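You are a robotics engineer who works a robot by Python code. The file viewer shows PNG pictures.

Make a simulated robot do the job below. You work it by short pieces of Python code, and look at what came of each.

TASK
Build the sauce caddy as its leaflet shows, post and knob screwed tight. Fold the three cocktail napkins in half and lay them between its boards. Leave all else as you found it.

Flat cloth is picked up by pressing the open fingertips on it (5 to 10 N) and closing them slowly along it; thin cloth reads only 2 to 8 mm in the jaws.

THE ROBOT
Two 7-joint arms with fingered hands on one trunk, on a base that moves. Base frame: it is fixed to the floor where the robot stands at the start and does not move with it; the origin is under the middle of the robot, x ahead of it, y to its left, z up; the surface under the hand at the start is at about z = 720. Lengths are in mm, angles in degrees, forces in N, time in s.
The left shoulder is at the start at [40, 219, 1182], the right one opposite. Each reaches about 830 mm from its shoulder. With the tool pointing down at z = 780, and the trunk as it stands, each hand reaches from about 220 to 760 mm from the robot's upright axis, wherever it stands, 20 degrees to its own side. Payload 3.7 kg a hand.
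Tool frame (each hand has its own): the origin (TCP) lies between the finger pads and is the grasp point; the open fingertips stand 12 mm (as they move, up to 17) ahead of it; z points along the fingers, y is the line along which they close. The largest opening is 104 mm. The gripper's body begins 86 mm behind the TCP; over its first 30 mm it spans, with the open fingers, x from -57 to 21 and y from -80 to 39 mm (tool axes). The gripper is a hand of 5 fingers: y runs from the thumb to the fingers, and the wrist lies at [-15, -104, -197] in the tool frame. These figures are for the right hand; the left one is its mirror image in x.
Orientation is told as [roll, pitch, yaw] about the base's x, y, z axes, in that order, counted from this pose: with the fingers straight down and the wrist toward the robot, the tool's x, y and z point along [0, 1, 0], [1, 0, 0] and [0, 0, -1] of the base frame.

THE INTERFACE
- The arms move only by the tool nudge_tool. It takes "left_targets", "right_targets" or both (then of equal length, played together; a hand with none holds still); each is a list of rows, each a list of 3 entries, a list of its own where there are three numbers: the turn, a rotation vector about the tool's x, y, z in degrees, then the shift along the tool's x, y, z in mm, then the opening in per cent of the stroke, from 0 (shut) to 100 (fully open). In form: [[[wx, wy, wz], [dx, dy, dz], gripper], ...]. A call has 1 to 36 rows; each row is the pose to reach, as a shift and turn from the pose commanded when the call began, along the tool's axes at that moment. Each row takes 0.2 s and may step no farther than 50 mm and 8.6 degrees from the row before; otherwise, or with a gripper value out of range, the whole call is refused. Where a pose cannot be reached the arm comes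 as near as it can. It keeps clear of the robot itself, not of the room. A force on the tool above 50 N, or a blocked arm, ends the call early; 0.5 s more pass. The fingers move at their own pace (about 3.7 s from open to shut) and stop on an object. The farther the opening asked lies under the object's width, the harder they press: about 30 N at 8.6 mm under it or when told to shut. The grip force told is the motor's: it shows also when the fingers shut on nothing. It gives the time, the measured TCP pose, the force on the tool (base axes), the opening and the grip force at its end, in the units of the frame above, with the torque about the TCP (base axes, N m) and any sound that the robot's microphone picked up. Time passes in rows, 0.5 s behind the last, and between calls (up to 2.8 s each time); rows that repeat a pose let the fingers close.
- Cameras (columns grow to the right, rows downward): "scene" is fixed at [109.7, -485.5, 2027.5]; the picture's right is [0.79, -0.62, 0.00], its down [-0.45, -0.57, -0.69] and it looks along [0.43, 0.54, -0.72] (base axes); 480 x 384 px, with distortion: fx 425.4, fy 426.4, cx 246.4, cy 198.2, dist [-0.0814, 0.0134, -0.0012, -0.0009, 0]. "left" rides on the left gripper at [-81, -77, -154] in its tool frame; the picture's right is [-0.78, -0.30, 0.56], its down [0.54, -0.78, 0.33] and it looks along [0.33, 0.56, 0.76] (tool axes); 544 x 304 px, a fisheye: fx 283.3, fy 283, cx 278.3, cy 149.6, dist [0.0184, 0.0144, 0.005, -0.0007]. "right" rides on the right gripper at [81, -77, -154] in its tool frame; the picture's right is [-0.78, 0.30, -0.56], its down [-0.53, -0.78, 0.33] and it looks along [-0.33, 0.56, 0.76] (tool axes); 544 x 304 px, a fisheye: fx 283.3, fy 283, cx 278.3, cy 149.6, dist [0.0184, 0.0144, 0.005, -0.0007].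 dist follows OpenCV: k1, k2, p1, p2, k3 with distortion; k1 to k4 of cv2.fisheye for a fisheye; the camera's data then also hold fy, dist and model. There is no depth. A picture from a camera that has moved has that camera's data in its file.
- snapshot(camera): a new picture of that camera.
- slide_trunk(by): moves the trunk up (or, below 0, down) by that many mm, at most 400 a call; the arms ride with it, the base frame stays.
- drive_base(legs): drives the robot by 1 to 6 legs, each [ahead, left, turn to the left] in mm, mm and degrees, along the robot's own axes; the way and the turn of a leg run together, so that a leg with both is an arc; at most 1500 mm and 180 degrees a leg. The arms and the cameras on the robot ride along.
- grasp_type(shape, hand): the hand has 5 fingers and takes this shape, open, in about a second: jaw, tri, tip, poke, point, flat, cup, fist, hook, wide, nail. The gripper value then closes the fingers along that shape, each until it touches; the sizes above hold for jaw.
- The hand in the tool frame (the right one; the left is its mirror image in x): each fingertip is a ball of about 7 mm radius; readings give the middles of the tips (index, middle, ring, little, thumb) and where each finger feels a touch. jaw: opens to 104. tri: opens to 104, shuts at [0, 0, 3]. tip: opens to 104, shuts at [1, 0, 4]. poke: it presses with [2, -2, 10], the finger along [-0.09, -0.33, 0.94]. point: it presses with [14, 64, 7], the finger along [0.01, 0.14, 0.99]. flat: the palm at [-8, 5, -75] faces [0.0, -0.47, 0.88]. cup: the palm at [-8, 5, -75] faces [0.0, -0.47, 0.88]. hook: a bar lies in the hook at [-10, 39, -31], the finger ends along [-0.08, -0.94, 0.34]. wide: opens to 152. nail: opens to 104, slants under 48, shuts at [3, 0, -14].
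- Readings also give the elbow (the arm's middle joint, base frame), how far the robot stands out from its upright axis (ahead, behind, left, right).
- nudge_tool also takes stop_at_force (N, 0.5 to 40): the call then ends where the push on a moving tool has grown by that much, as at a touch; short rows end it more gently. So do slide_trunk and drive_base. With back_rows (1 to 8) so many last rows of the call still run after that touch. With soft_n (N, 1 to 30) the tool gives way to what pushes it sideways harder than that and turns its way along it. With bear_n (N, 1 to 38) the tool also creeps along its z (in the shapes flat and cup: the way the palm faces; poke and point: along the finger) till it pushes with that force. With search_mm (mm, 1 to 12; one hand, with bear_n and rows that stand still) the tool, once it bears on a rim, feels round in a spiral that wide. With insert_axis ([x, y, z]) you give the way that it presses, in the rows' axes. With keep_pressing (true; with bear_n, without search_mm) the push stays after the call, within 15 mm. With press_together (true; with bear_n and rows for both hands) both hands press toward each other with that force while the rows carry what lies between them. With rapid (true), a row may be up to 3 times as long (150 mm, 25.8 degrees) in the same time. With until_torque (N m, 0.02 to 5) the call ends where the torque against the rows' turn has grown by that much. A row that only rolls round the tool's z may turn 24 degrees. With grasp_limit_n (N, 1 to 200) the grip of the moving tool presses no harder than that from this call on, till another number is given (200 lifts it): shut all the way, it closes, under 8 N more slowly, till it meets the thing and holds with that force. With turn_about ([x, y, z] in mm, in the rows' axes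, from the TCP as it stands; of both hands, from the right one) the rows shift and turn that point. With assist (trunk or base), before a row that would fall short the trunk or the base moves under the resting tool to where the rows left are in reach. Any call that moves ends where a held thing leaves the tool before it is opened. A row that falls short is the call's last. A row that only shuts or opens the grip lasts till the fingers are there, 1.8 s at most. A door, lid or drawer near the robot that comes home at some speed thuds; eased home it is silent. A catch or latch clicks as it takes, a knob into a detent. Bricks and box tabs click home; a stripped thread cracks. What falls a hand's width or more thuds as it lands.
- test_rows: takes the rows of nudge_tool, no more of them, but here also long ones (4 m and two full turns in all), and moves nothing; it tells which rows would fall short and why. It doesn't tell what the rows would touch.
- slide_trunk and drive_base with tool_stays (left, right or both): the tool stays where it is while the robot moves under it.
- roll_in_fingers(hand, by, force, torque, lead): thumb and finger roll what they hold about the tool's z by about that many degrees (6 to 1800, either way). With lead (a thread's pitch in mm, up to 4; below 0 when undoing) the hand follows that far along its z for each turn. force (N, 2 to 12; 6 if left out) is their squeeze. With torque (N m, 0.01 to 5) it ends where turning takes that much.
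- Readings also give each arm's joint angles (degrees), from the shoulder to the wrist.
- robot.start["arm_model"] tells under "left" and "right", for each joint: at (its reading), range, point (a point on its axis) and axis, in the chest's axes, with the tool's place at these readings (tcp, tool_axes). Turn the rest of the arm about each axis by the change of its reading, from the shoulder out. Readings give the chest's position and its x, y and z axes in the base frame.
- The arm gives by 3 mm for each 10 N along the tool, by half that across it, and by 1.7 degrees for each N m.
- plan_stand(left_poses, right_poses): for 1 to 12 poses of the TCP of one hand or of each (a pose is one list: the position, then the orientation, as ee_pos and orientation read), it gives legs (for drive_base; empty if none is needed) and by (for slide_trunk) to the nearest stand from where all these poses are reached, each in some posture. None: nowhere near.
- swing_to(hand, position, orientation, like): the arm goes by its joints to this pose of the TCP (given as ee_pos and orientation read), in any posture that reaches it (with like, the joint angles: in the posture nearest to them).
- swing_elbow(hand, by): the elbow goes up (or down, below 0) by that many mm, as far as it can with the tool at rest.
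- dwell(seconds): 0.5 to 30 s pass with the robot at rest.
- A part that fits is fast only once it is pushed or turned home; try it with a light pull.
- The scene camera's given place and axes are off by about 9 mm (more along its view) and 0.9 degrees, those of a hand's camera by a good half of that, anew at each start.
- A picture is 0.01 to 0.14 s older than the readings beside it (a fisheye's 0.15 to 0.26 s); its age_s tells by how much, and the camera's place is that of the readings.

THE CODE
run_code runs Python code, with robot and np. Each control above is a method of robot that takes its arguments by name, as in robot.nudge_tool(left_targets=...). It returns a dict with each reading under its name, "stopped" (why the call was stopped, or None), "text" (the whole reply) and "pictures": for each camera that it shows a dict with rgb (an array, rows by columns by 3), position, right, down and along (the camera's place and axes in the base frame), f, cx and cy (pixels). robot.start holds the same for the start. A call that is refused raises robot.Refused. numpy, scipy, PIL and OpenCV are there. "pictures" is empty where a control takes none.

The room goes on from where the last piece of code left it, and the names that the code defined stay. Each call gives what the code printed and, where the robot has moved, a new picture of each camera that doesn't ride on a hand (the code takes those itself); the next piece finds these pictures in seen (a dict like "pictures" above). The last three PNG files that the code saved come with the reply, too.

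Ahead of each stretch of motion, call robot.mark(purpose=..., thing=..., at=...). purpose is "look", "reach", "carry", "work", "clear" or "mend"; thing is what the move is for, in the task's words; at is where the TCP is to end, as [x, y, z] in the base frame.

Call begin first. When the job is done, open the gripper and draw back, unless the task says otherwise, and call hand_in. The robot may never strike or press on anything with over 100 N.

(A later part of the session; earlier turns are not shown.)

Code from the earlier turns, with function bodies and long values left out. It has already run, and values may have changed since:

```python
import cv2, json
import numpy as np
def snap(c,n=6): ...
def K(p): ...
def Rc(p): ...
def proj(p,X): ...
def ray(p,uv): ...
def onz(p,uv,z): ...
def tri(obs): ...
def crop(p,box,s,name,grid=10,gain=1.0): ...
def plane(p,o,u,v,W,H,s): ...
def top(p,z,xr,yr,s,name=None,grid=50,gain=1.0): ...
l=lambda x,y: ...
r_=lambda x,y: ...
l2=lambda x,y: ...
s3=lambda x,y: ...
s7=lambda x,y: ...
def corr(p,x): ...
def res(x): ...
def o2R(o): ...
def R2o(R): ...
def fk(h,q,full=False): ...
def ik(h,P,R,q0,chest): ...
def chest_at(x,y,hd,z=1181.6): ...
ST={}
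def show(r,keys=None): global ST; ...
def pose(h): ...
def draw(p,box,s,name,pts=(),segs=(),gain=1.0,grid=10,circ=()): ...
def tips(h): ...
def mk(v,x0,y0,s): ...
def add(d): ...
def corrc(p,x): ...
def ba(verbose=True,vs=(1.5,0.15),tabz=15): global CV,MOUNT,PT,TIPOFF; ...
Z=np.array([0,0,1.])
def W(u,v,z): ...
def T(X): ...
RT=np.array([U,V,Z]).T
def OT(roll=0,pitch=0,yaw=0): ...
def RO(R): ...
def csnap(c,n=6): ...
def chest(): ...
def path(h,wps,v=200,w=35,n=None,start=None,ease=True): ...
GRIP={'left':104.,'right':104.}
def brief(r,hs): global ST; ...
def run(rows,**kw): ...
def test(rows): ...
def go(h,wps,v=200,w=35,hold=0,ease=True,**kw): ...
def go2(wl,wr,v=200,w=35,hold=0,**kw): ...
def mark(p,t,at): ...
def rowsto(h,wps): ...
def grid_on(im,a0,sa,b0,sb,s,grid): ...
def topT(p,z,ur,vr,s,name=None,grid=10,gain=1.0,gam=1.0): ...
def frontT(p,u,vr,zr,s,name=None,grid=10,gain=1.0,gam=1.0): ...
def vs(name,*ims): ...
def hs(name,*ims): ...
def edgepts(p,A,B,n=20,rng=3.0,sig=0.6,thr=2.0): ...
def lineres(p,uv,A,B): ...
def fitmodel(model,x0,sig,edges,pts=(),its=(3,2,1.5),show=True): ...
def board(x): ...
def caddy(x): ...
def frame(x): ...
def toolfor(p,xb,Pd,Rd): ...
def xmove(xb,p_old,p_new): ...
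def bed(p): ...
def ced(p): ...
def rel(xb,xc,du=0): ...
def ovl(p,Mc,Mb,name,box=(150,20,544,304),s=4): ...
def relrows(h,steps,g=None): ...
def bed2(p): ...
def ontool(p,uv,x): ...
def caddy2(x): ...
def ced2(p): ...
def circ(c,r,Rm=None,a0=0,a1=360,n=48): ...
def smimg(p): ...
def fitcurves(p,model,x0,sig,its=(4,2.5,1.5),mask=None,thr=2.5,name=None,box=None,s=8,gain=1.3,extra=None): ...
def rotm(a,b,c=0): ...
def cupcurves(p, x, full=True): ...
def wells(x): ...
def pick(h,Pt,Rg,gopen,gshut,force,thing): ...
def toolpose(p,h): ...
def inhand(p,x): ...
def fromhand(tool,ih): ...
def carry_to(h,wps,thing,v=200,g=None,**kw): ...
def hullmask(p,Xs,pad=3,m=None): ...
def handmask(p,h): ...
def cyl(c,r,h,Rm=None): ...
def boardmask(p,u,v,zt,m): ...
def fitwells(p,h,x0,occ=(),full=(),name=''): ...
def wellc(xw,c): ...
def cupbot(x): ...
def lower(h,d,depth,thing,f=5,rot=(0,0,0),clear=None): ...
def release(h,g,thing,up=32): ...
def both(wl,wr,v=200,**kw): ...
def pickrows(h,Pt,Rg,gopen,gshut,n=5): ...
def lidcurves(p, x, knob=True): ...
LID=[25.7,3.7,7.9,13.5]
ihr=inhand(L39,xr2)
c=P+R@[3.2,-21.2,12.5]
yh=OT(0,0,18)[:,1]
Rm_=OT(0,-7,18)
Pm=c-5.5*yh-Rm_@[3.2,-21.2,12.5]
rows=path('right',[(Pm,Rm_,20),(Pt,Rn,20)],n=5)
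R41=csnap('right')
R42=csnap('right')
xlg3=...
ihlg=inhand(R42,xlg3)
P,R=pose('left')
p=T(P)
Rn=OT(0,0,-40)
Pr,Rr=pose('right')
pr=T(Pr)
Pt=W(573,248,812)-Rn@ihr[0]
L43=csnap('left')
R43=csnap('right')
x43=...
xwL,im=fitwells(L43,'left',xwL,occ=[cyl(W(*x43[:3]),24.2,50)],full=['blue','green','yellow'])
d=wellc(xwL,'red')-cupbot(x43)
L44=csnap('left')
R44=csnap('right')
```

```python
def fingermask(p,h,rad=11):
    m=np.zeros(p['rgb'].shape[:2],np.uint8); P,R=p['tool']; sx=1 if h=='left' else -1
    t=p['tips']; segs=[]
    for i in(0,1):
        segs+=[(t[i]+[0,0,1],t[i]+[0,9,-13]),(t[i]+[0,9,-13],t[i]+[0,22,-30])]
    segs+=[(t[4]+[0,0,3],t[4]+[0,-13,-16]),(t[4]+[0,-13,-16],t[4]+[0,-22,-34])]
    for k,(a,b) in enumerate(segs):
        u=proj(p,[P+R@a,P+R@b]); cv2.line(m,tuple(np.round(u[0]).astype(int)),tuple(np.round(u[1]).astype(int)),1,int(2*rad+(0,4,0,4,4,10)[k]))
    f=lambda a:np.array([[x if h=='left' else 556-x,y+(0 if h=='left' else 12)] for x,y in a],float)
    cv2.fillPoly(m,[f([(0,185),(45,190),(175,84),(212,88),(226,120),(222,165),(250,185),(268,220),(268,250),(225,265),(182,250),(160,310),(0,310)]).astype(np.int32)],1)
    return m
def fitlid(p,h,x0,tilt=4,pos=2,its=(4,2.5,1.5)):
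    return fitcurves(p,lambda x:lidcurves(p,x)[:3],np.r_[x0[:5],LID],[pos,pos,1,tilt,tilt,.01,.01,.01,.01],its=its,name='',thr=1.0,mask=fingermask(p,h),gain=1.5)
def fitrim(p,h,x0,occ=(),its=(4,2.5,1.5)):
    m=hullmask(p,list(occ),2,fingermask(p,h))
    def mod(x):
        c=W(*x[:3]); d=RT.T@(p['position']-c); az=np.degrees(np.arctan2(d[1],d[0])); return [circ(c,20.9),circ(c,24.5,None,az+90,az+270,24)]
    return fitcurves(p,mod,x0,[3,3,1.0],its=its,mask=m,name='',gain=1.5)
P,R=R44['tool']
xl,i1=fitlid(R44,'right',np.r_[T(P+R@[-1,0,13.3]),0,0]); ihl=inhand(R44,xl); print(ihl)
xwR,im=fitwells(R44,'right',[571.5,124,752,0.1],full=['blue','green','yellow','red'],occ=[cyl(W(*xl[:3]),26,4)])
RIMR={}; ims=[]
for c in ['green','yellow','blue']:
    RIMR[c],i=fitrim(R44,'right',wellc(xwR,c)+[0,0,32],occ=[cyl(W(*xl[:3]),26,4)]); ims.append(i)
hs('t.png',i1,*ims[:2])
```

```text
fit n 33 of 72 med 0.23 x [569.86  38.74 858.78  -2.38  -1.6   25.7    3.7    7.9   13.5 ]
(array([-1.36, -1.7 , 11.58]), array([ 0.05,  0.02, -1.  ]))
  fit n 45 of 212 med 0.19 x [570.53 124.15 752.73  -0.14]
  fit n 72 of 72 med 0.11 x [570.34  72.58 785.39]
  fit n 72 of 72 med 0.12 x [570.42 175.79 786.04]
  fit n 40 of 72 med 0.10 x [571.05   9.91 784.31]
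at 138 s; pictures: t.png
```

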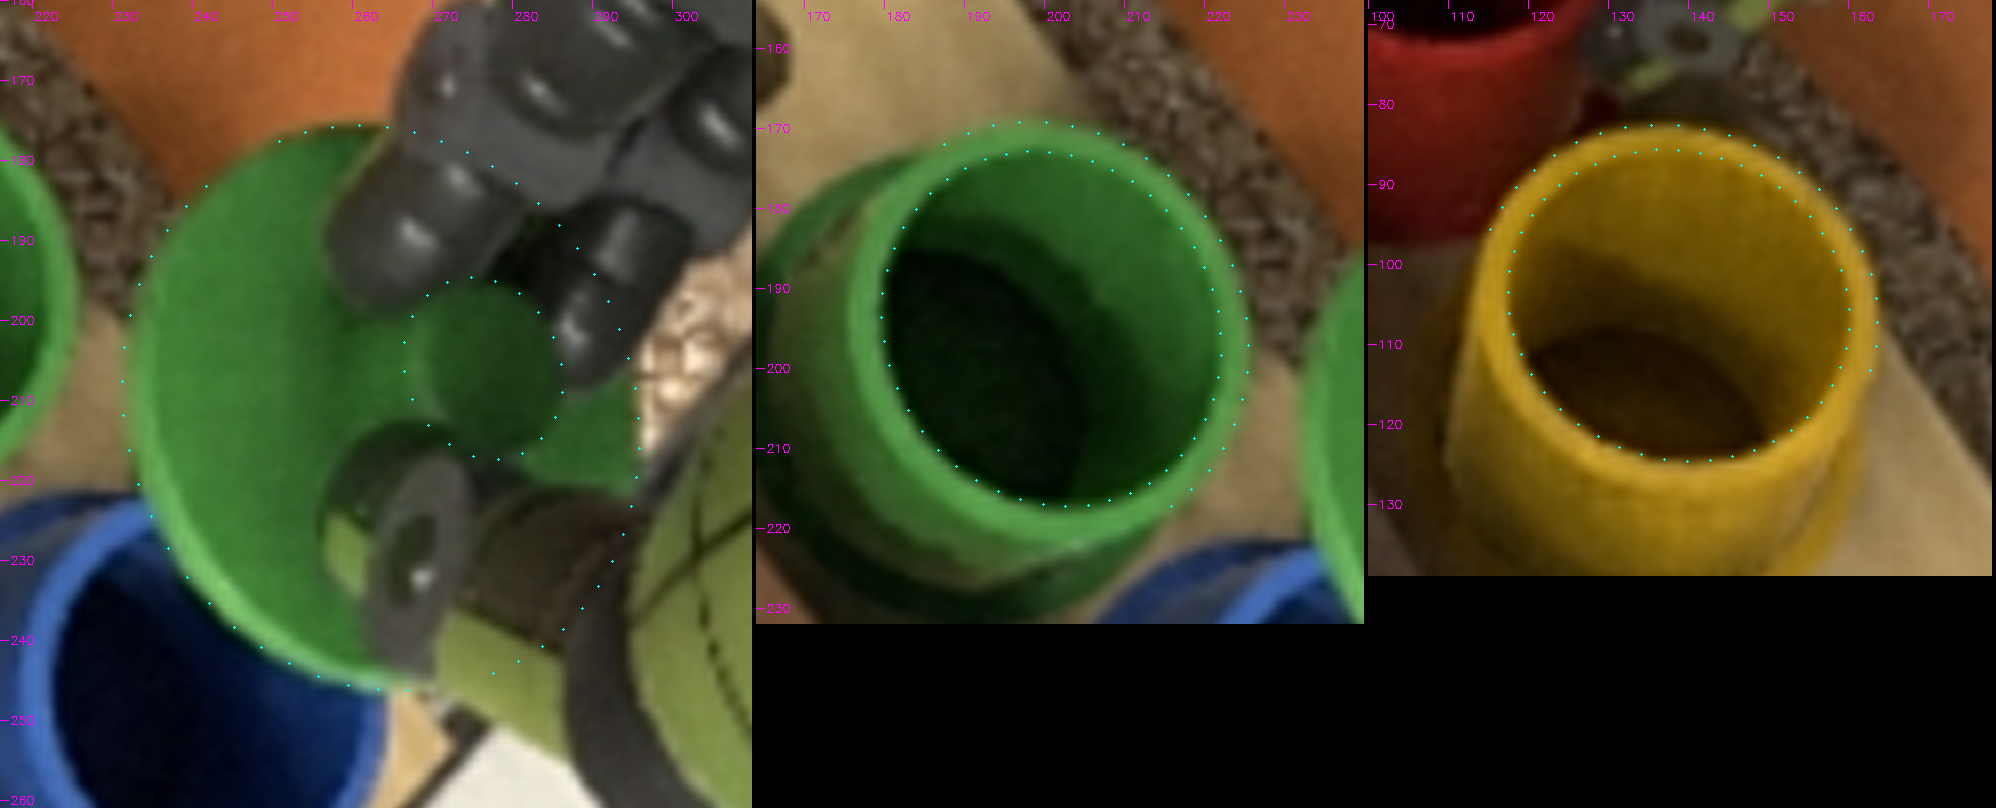

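```python
print(LID, RIMR, xl, ihl)
for h in ['left','right']:
    P,R=pose(h); print(h,T(P),RO(R),GRIP[h])
```

```text
[25.7, 3.7, 7.9, 13.5] {'green': array([570.34,  72.58, 785.39]), 'yellow': array([570.42, 175.79, 786.04]), 'blue': array([571.05,   9.91, 784.31])} [569.86  38.74 858.78  -2.38  -1.6   25.7    3.7    7.9   13.5 ] (array([-1.36, -1.7 , 11.58]), array([ 0.05,  0.02, -1.  ]))
left [576.42 247.09 779.7 ] [  0.    0.  -39.9] 29.999999999999996
right [570.52  40.54 870.4 ] [ 0.  -1.7 24.6] 0.0
at 138 s; pictures: none, as the robot has not moved
```

```python
from PIL import Image
pL=csnap('left'); pR=csnap('right'); pS=csnap('scene')
for nm,p in [('a_L',pL),('a_R',pR),('a_S',pS)]:
    im=Image.fromarray(np.clip(p['rgb'],0,255).astype(np.uint8)); im=im.resize((im.width*2,im.height*2),Image.LANCZOS); im.save(nm+'.png')
```

```text
at 138 s; pictures: a_L.png, a_R.png, a_S.png
```

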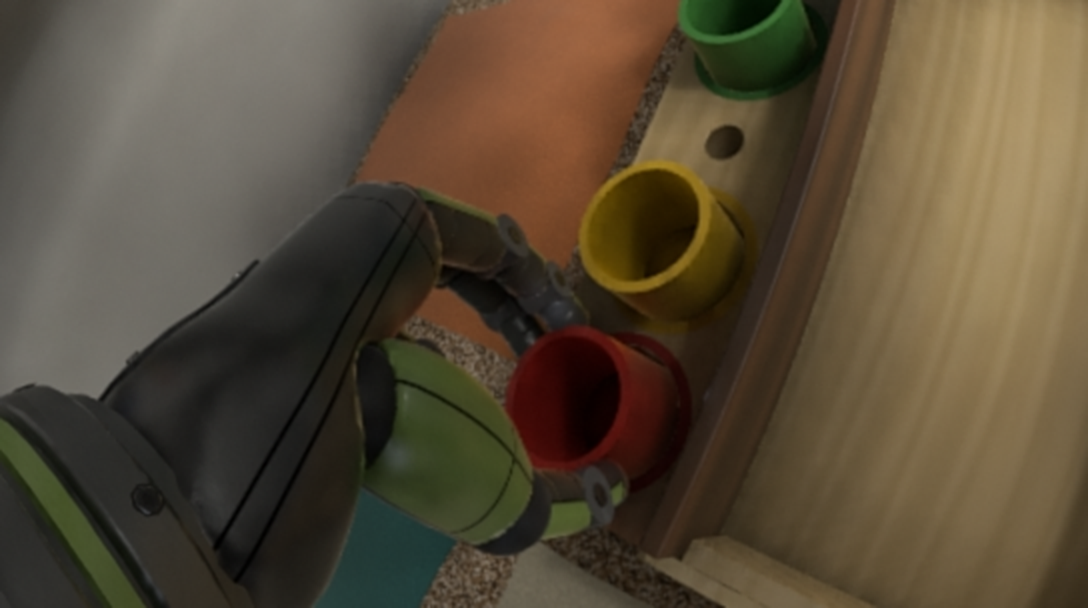

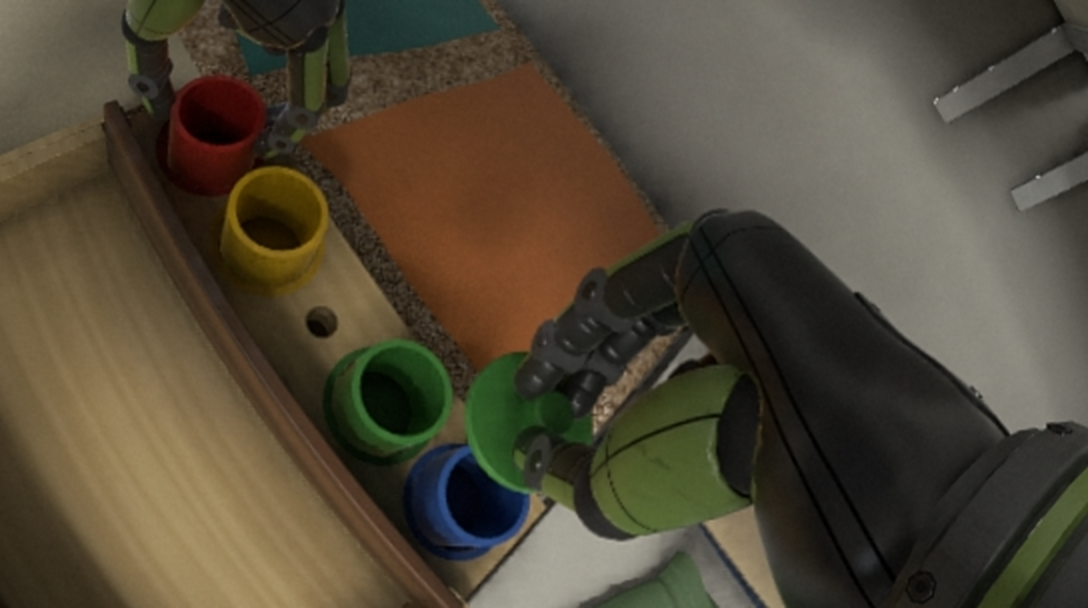

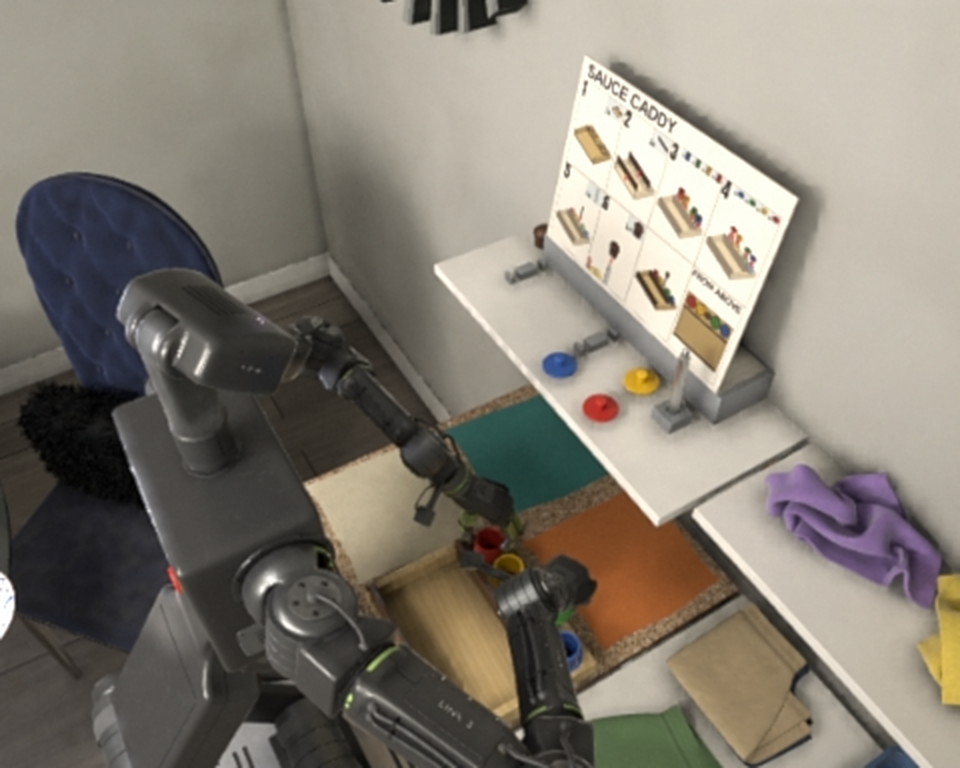

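```python
release('left',53,'red cup')
Rr=OT(0,-1.7,24.6)
P,R=pose('right')
off=T(P)-xl[:3]
tgt=np.r_[RIMR['green'][:2],803.]+off
print('off',off,'tgt',tgt)
wl=[(W(560,262,900),OT(0,0,-38),40),(W(548,265,1080),OT(0,0,-30),30),(W(585,235,1185),OT(0,0,-25),26),(W(690,172,1190),OT(0,0,-20),24),(W(708,163,1178),OT(0,0,-20),24)]
wr=[(W(tgt[0],tgt[1]-6,tgt[2]+22),Rr,0),(W(*tgt),Rr,0)]
rl=path('left',wl,200); print(len(rl)); test({'left':rl})
```

```text
>> right_touch: [[4.6, 6.8, 5.0], [-5.6, 6.8, 4.2], -, -, [0.7, -6.8, 3.2]]
>> left joints allow a turn about the tool's z of: [210.0, -70.0]
left t 140.2 uvz [576.83 247.94 811.7 ] rpy [  0.    0.  -39.9] F [ 0.02 -0.2   0.  ] Tq [0.01, -0.01, 0.0] w 57.0 gf 0.0 q [54.6, 32.4, -84.6, 115.2, 30.6, -62.9, 47.9]
off [ 0.69  1.61 11.52] tgt [571.03  74.19 814.52]
17
test: every row is in reach
left fingertips at the last pose, as now bent (base frame): [[749.0, 56.0, 1174.0], [757.0, 72.0, 1174.0], [726.0, 106.0, 1234.0], [730.0, 116.0, 1240.0], [688.0, 97.0, 1175.0]]
at 140 s; pictures: scene
```

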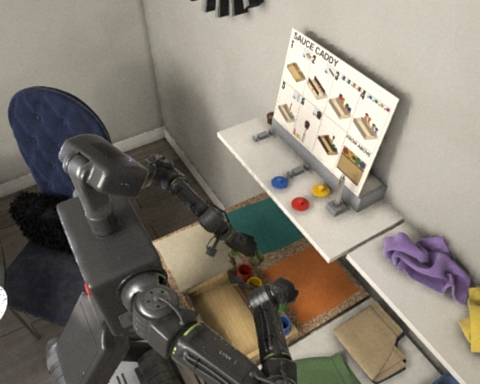

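```python
mark('carry','green lid',W(*tgt))
n=len(rl); rr=path('right',wr,120); rr=rr+[rr[-1]]*(n-len(rr))
r=run({'left':rl,'right':rr})
pR=csnap('right'); pL=csnap('left')
x0=fromhand(pR['tool'],ihl); print(x0)
xl,im=fitlid(pR,'right',x0)
draw(pR,(205,150,335,270),9,'b_R.png',circ=[(W(*RIMR['green']),24.5),(W(*RIMR['green']),20.9)],gain=1.8,grid=0)
Image.fromarray(im).save('b_R2.png')
draw(pL,(0,0,544,304),2,'b_L.png',circ=[(W(710.8,161.9,1128.5),25.7),(W(709.6,262,1128.5),25.7),(W(793.3,174,1128.5),25.7)],grid=0)
```

```text
>> right_touch: [[4.3, 7.6, 4.0], [-6.1, 6.7, 4.3], -, -, [-1.8, -6.0, 3.1]]
>> left joints allow a turn about the tool's z of: [90.0, -70.0]
>> right joints allow a turn about the tool's z of: [110.0, -30.0]
left t 144.2 uvz [ 706.62  162.39 1178.  ] rpy [  0.2   0.1 -20.4] F [-0.16 -0.32  0.  ] Tq [0.02, -0.02, 0.02] w 24.6 gf 0.0 q [102.4, 4.4, -69.2, 76.1, 68.0, -90.4, 48.4]
right t 144.2 uvz [570.61  74.58 814.2 ] rpy [-0.1 -1.7 24.6] F [ 0.09  0.11 -0.1 ] Tq [-0.02, 0.02, -0.01] w 9.0 gf 8.1 q [67.1, 60.0, -102.5, 127.0, 22.8, -50.9, 67.2]
[569.95  72.76 802.58  -2.47  -1.65]
  fit n 30 of 72 med 0.17 x [569.86  72.72 802.98  -1.7   -2.27  25.7    3.7    7.9   13.5 ]
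at 144 s; pictures: scene, b_R.png, b_R2.png, b_L.png
```

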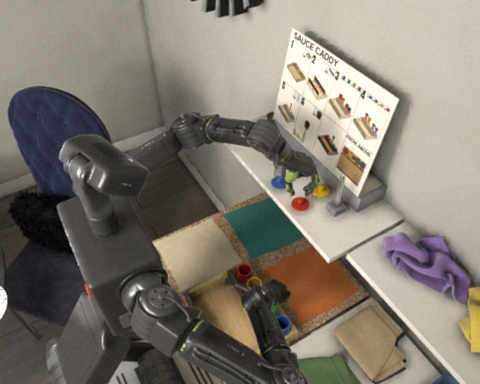

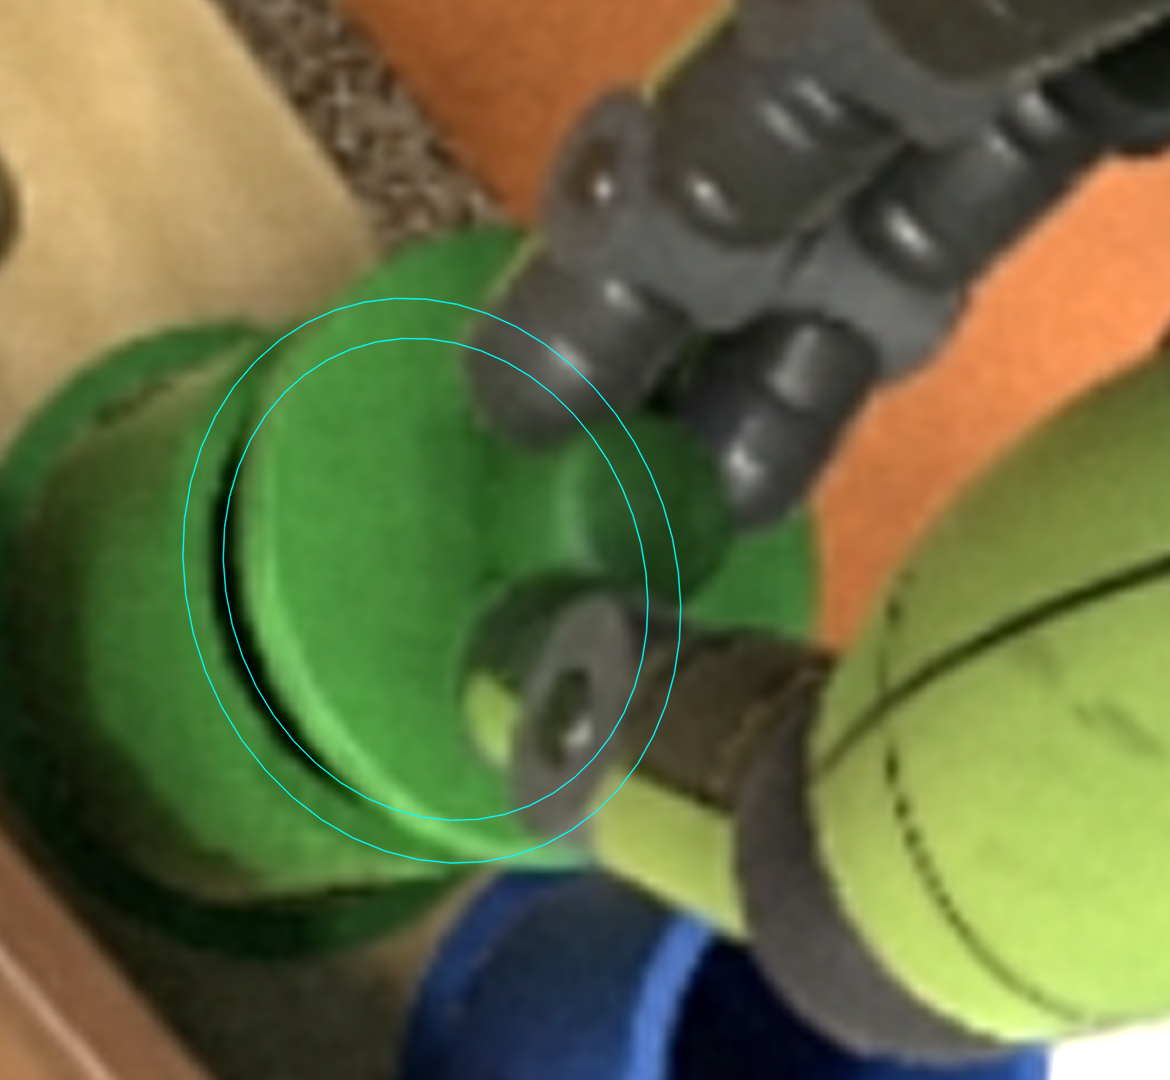

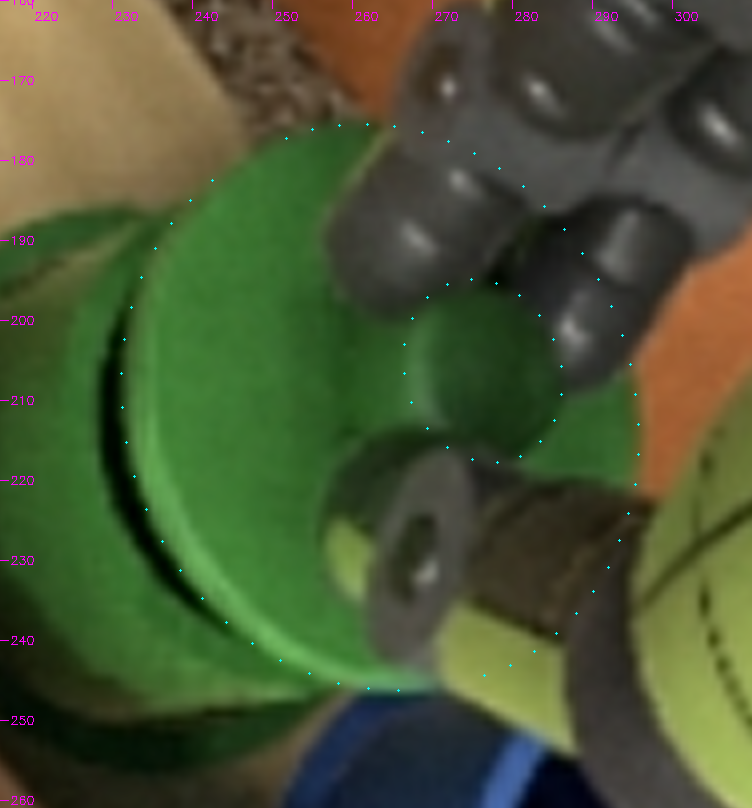

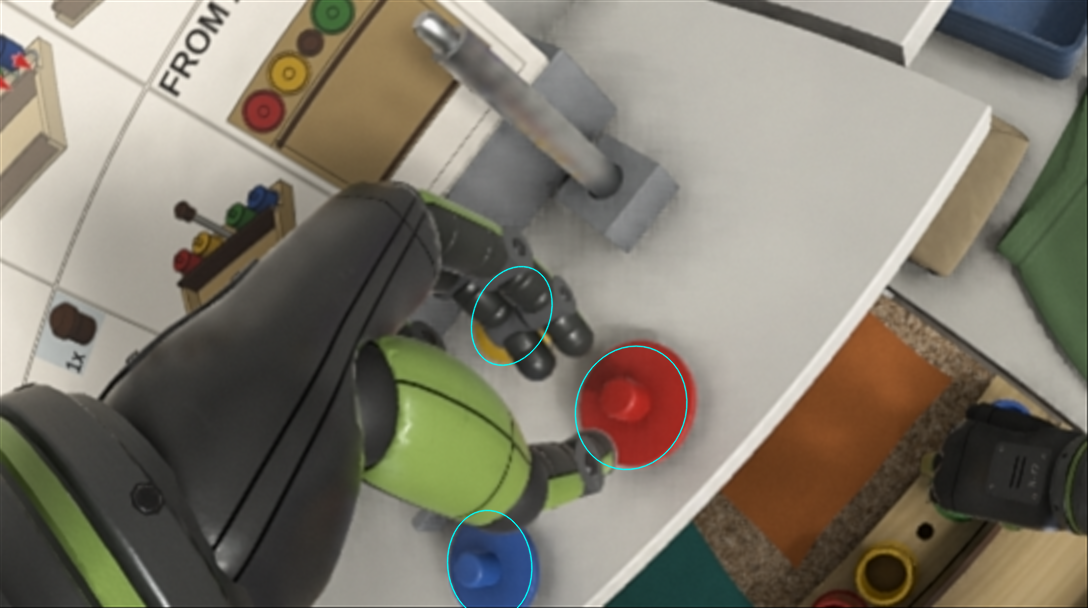

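```python
def rimnear(p,x0,xlid,span=45):
    def mod(x):
        c=W(*x[:3]); d=RT.T@(p['position']-c); az=np.degrees(np.arctan2(d[1],d[0])); return [circ(c,20.9,None,az-span,az+span,24)]
    return fitcurves(p,mod,x0,[1,1,.01],its=(2,1.2),name='',gain=1.8)
xr,im=rimnear(pR,RIMR['green'],xl,32); Image.fromarray(im).save('b_R2.png')
xred,im=fitlid(pL,'left',[710,159,1128.5,0,0],tilt=.01,pos=4); Image.fromarray(im).save('b_L2.png')
xblue,im=fitlid(pL,'left',[708,260,1128.5,0,0],tilt=.01,pos=4); Image.fromarray(im).save('b_L3.png')
```

```text
fit n 23 of 24 med 0.19 x [571.53  72.29 785.39]
  fit n 58 of 72 med 0.18 x [ 710.14  159.   1128.85    0.     -0.     25.7     3.7     7.9    13.5 ]
  fit n 45 of 72 med 0.14 x [ 706.39  260.74 1130.66   -0.     -0.     25.7     3.7     7.9    13.5 ]
at 144 s; pictures: b_R2.png, b_L2.png, b_L3.png
```

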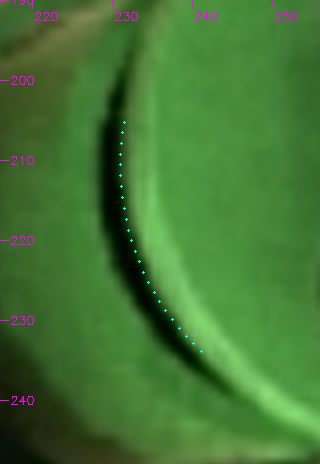

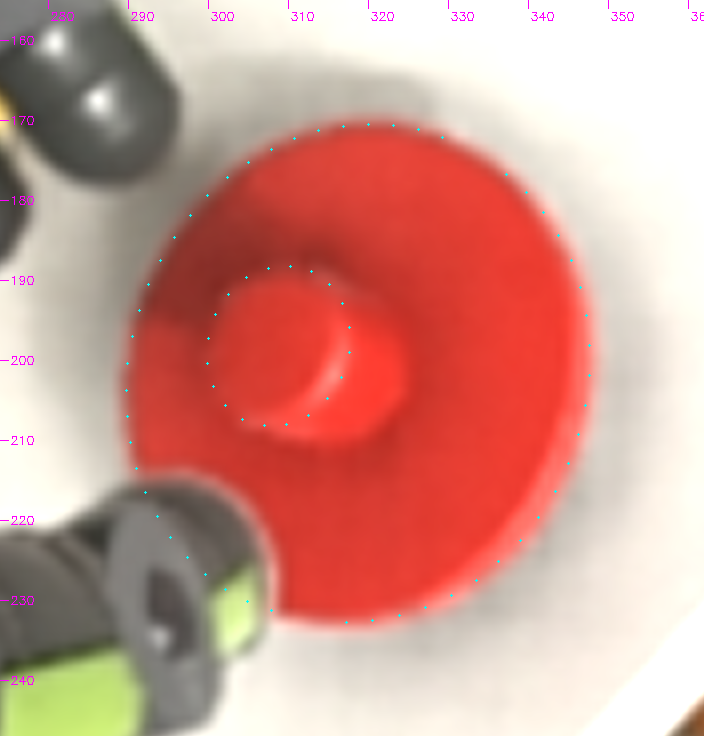

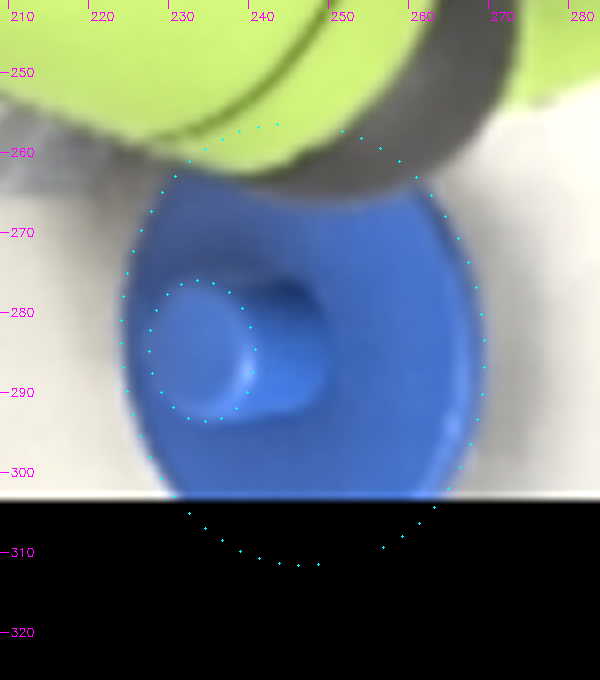

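```python
P,R=pose('right'); mark('carry','green lid',P+[0,0,-14])
st=[([0,0,-3.5],[.8,1.0,0]),([0,0,-7],[1.2,1.5,0]),([0,0,-10.5],[1.2,1.5,0]),([0,0,-14],[1.2,1.5,0]),([0,0,-17.5],[1.2,1.5,0]),([0,0,-20],[1.2,1.5,0])]
r=run({'right':relrows('right',st)},stop_at_force=4)
pR=csnap('right'); x0=fromhand(pR['tool'],inhand({'tool':(P,R)},xl)); xl2,im=fitlid(pR,'right',x0)
draw(pR,(205,150,335,270),8,'b_R.png',circ=[(W(*RIMR['green']),24.5)],gain=1.8,grid=0)
```

```text
>> right_touch: [[5.2, 7.1, 2.7], [-5.4, 7.3, 3.8], -, -, [-0.2, -7.0, 4.0]]
>> right joints allow a turn about the tool's z of: [120.0, -30.0]
>> stopped in row 6 (right hand): the force on the tool changed by as much as was asked; the commanded pose now lies on the row's line, as far along as the tool got
right t 146.2 uvz [571.97  74.13 797.4 ] rpy [ 1.6 -0.7 24.6] F [ 0.21 -0.08  1.  ] Tq [0.0, 0.05, 0.01] w 11.2 gf 8.4 q [65.4, 59.3, -102.6, 123.8, 23.3, -47.7, 66.9]
  fit n 26 of 72 med 0.16 x [570.6   72.43 788.9    0.25   2.56  25.7    3.7    7.9   13.5 ]
at 146 s; pictures: scene, b_R.png
```

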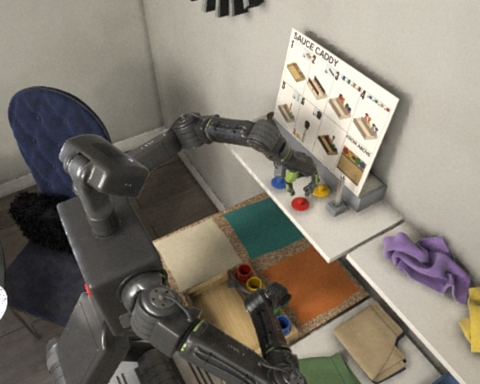

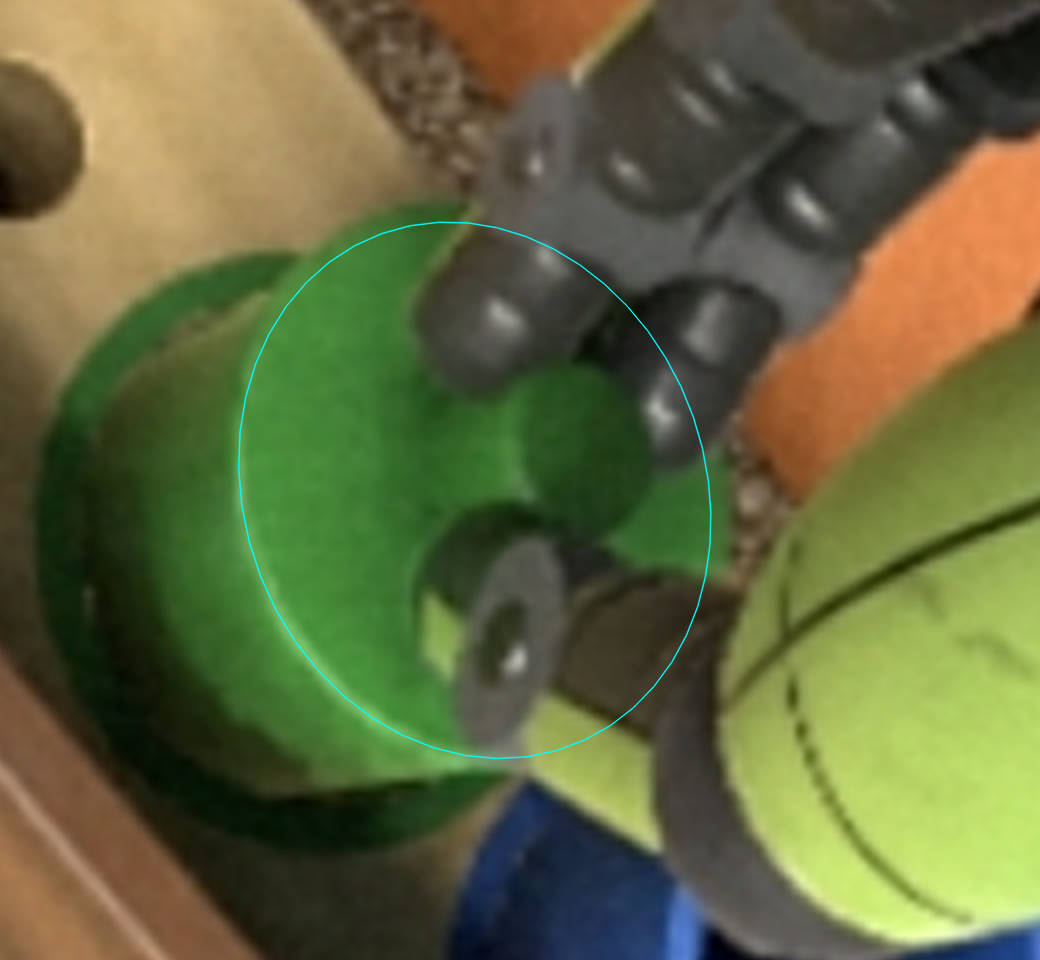

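```python
release('right',22,'green lid',up=28)
Rg=OT(0,0,-20); Pt=W(xred[0],xred[1],1141.6)-Rg@np.array([1.0,-0.3,0])
mark('reach','red lid',Pt)
r=run({'left':pickrows('left',Pt,Rg,24,0)},grasp_limit_n=8)
pL=csnap('left'); pR=csnap('right')
x,im=fitlid(pL,'left',[xred[0],xred[1],1128.8,0,0]); Image.fromarray(im).save('b_L2.png'); print(inhand(pL,x))
draw(pR,(150,100,400,304),5,'b_R.png',gain=1.6,grid=0)
```

```text
>> right joints allow a turn about the tool's z of: [110.0, -30.0]
right t 148.1 uvz [571.57  74.09 825.7 ] rpy [ 1.6 -0.7 24.5] F [ 0.31 -0.06 -0.1 ] Tq [0.01, 0.03, 0.01] w 25.6 gf 0.1 q [68.7, 61.0, -101.4, 127.3, 28.2, -50.2, 64.6]
>> left_mean force: [0.32, -0.1, 2.19]
>> left_touch: [[-5.8, 10.0, 5.9], [5.6, 8.4, 4.5], -, -, [-0.5, -6.5, 3.5]]
>> right_mean force: [0.16, -0.04, -0.02]
>> left joints allow a turn about the tool's z of: [90.0, -70.0]
left t 151.0 uvz [ 710.69  157.63 1142.4 ] rpy [  0.1  -0.3 -19.9] F [0.4  0.05 2.  ] Tq [-0.02, 0.01, 0.0] w 11.8 gf 8.4 q [98.6, 4.9, -71.1, 78.9, 64.6, -88.1, 51.0]
  fit n 30 of 72 med 0.09 x [ 713.69  158.04 1126.51   -1.06   -4.57   25.7     3.7     7.9    13.5 ]
(array([ 1.38,  2.6 , 15.91]), array([-0.01, -0.08, -1.  ]))
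at 151 s; pictures: scene, b_L2.png, b_R.png
```

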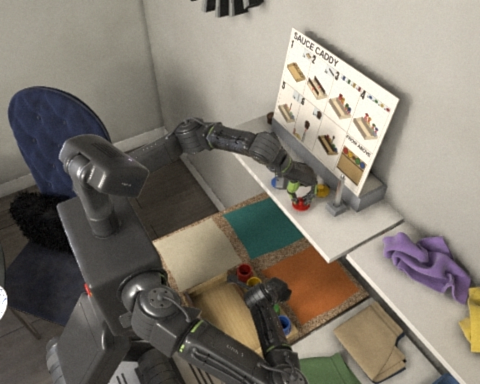

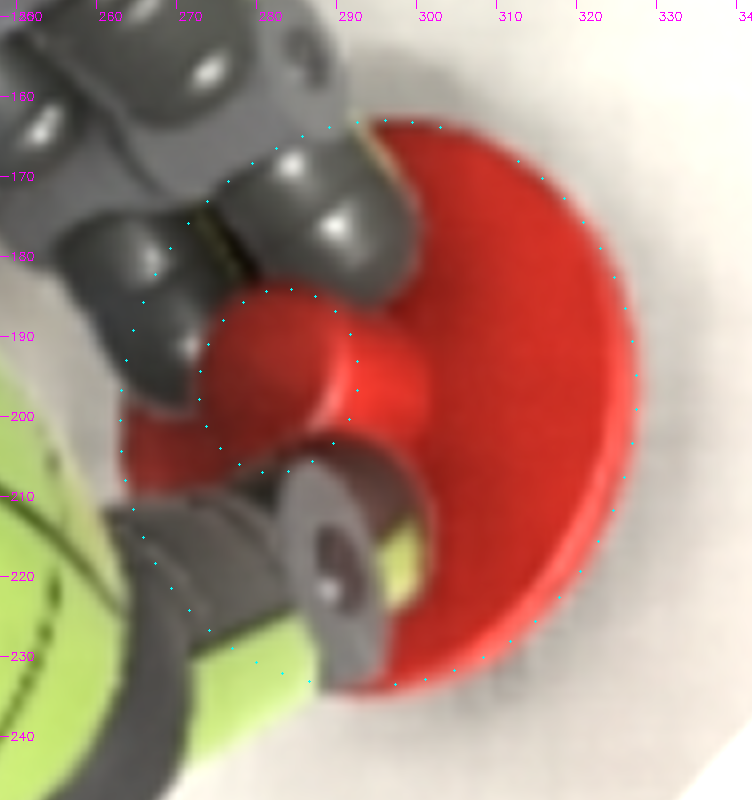

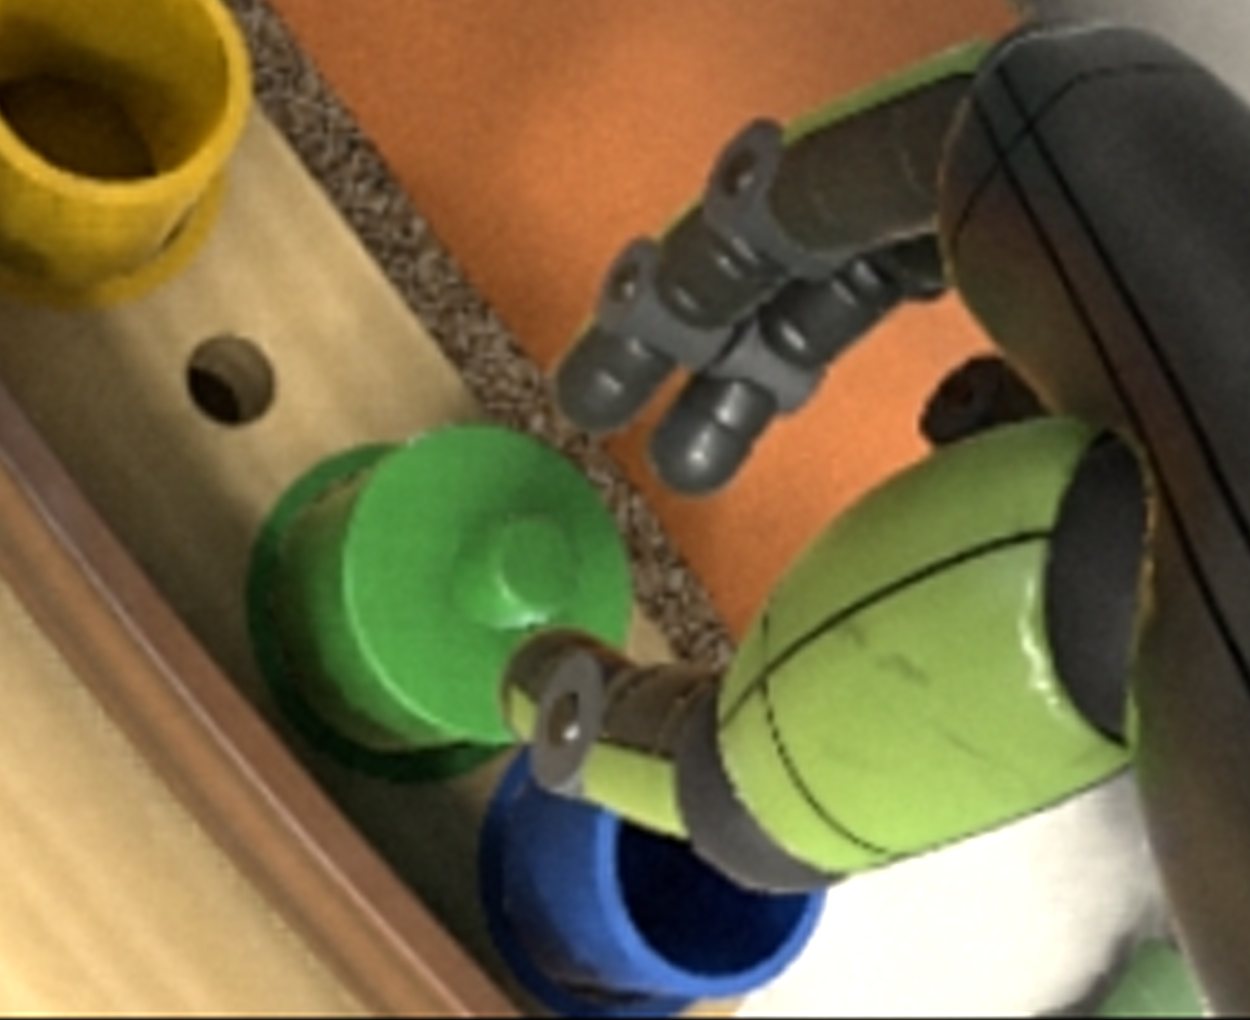

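```python
ihL=(np.array([1.0,1.8,14.5]),np.array([0,-0.04,-1.]))
cR=T(wellc(xwL,'red')) if np.linalg.norm(wellc(xwL,'red'))>1e9 else wellc(xwL,'red'); print('red well',cR,xwL)
wl=[(W(708,159,1160),OT(0,0,-20),0),(W(685,175,1185),OT(0,0,-22),0),(W(590,235,1180),OT(0,0,-28),0),(W(550,262,1080),OT(0,0,-33),0),(W(558,260,920),OT(0,0,-38),0),(W(572,255,850),OT(0,0,-40),0)]
wr=[(W(566,62,870),OT(0,0,25),24),(W(562,45,960),OT(0,0,22),24),(W(562,45,1090),OT(0,0,20),24),(W(590,110,1185),OT(0,0,22),24),(W(680,240,1192),OT(0,0,25),24),(W(701,254,1178),OT(0,0,25),24)]
n=max(len(path('left',wl,200)),len(path('right',wr,200))); print(n)
rows={'left':path('left',wl,200,n=n),'right':path('right',wr,200,n=n)}
for k in range(n):
    print(k,[T(pose(h)[0]+pose(h)[1]@np.array(rows[h][k][1])).round(0) for h in rows])
test(rows)
```

```text
red well [575.04 249.17 750.9 ] [575.76 133.17 750.9    0.35]
17
0 [array([ 708.,  159., 1159.]), array([568.,  69., 843.])]
1 [array([ 691.,  171., 1183.]), array([565.,  60., 880.])]
2 [array([ 663.,  189., 1185.]), array([563.,  51., 916.])]
3 [array([ 635.,  207., 1184.]), array([562.,  45., 953.])]
4 [array([ 606.,  225., 1182.]), array([562.,  45., 991.])]
5 [array([ 580.,  242., 1173.]), array([ 562.,   45., 1028.])]
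6 [array([ 565.,  252., 1146.]), array([ 562.,   45., 1066.])]
7 [array([ 555.,  259., 1115.]), array([ 563.,   47., 1103.])]
8 [array([ 550.,  262., 1082.]), array([ 568.,   60., 1137.])]
9 [array([ 550.,  262., 1048.]), array([ 577.,   82., 1167.])]
10 [array([ 552.,  262., 1015.]), array([ 590.,  111., 1185.])]
11 [array([553., 261., 982.]), array([ 608.,  144., 1188.])]
12 [array([556., 261., 948.]), array([ 628.,  176., 1190.])]
13 [array([558., 260., 915.]), array([ 649.,  206., 1191.])]
14 [array([564., 258., 882.]), array([ 674.,  234., 1192.])]
15 [array([570., 256., 860.]), array([ 693.,  249., 1185.])]
16 [array([572., 255., 850.]), array([ 701.,  254., 1178.])]
test: every row is in reach
left fingertips at the last pose, as now bent (base frame): [[597.0, 173.0, 846.0], [609.0, 186.0, 846.0], [609.0, 211.0, 910.0], [617.0, 219.0, 916.0], [588.0, 196.0, 848.0]]
right fingertips at the last pose, as now bent (base frame): [[742.0, 186.0, 1174.0], [747.0, 169.0, 1174.0], [726.0, 145.0, 1233.0], [729.0, 134.0, 1240.0], [704.0, 164.0, 1175.0]]
at 151 s; pictures: scene
```

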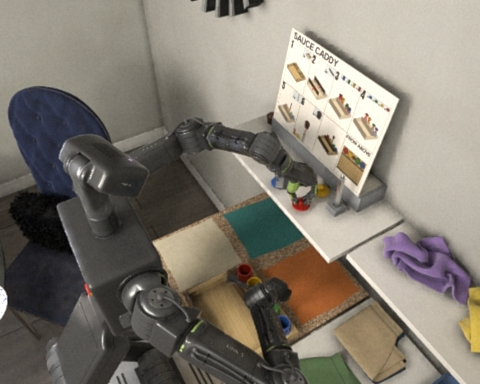

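```python
Rl=OT(0,0,-40); t_=T(W(575.0,249.2,810)-Rl@ihL[0]); print(t_)
wl[-1]=(W(t_[0]-1,t_[1]+1.5,860),Rl,0); wl.append((W(*t_),Rl,0))
mark('carry','red lid',W(*t_))
r=both(wl,wr,200)
pL=csnap('left'); pR=csnap('right')
xl,im=fitlid(pL,'left',fromhand(pL['tool'],ihL)); Image.fromarray(im).save('b_L2.png'); print(inhand(pL,xl))
draw(pL,(240,140,390,280),7,'b_L.png',circ=[(W(575,249.2,785.4),24.5),(W(575,249.2,785.4),20.9)],gain=1.8,grid=0)
xblue,im=fitlid(pR,'right',[703.5,255,1128.5,0,0],tilt=.01,pos=4); Image.fromarray(im).save('b_R2.png')
```

```text
[572.98 249.59 824.5 ]
>> left_touch: [[-6.6, 7.2, 4.1], [5.0, 7.0, 3.6], -, -, [-0.7, -5.7, 2.7]]
>> left joints allow a turn about the tool's z of: [210.0, -120.0]
>> right joints allow a turn about the tool's z of: [100.0, -100.0]
left t 155.5 uvz [571.16 249.9  824.1 ] rpy [ -0.1   0.2 -39.9] F [-0.09 -0.11 -0.1 ] Tq [0.02, 0.0, 0.01] w 11.2 gf 8.1 q [58.2, 33.0, -86.9, 117.8, 32.0, -64.1, 50.6]
right t 155.5 uvz [ 700.36  253.88 1177.6 ] rpy [-0.1 -0.1 24.9] F [ 0.11 -0.09  0.2 ] Tq [0.0, 0.03, 0.0] w 23.4 gf 0.0 q [111.7, 19.6, -83.2, 86.9, 83.7, -78.4, 45.6]
  fit n 27 of 72 med 0.16 x [571.05 248.65 813.15  -2.6   -1.8   25.7    3.7    7.9   13.5 ]
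(array([-1.01,  0.76, 10.95]), array([ 0.01, -0.06, -1.  ]))
  fit n 59 of 72 med 0.14 x [ 704.81  254.77 1129.62    0.     -0.     25.7     3.7     7.9    13.5 ]
at 156 s; pictures: scene, b_L2.png, b_L.png, b_R2.png
```

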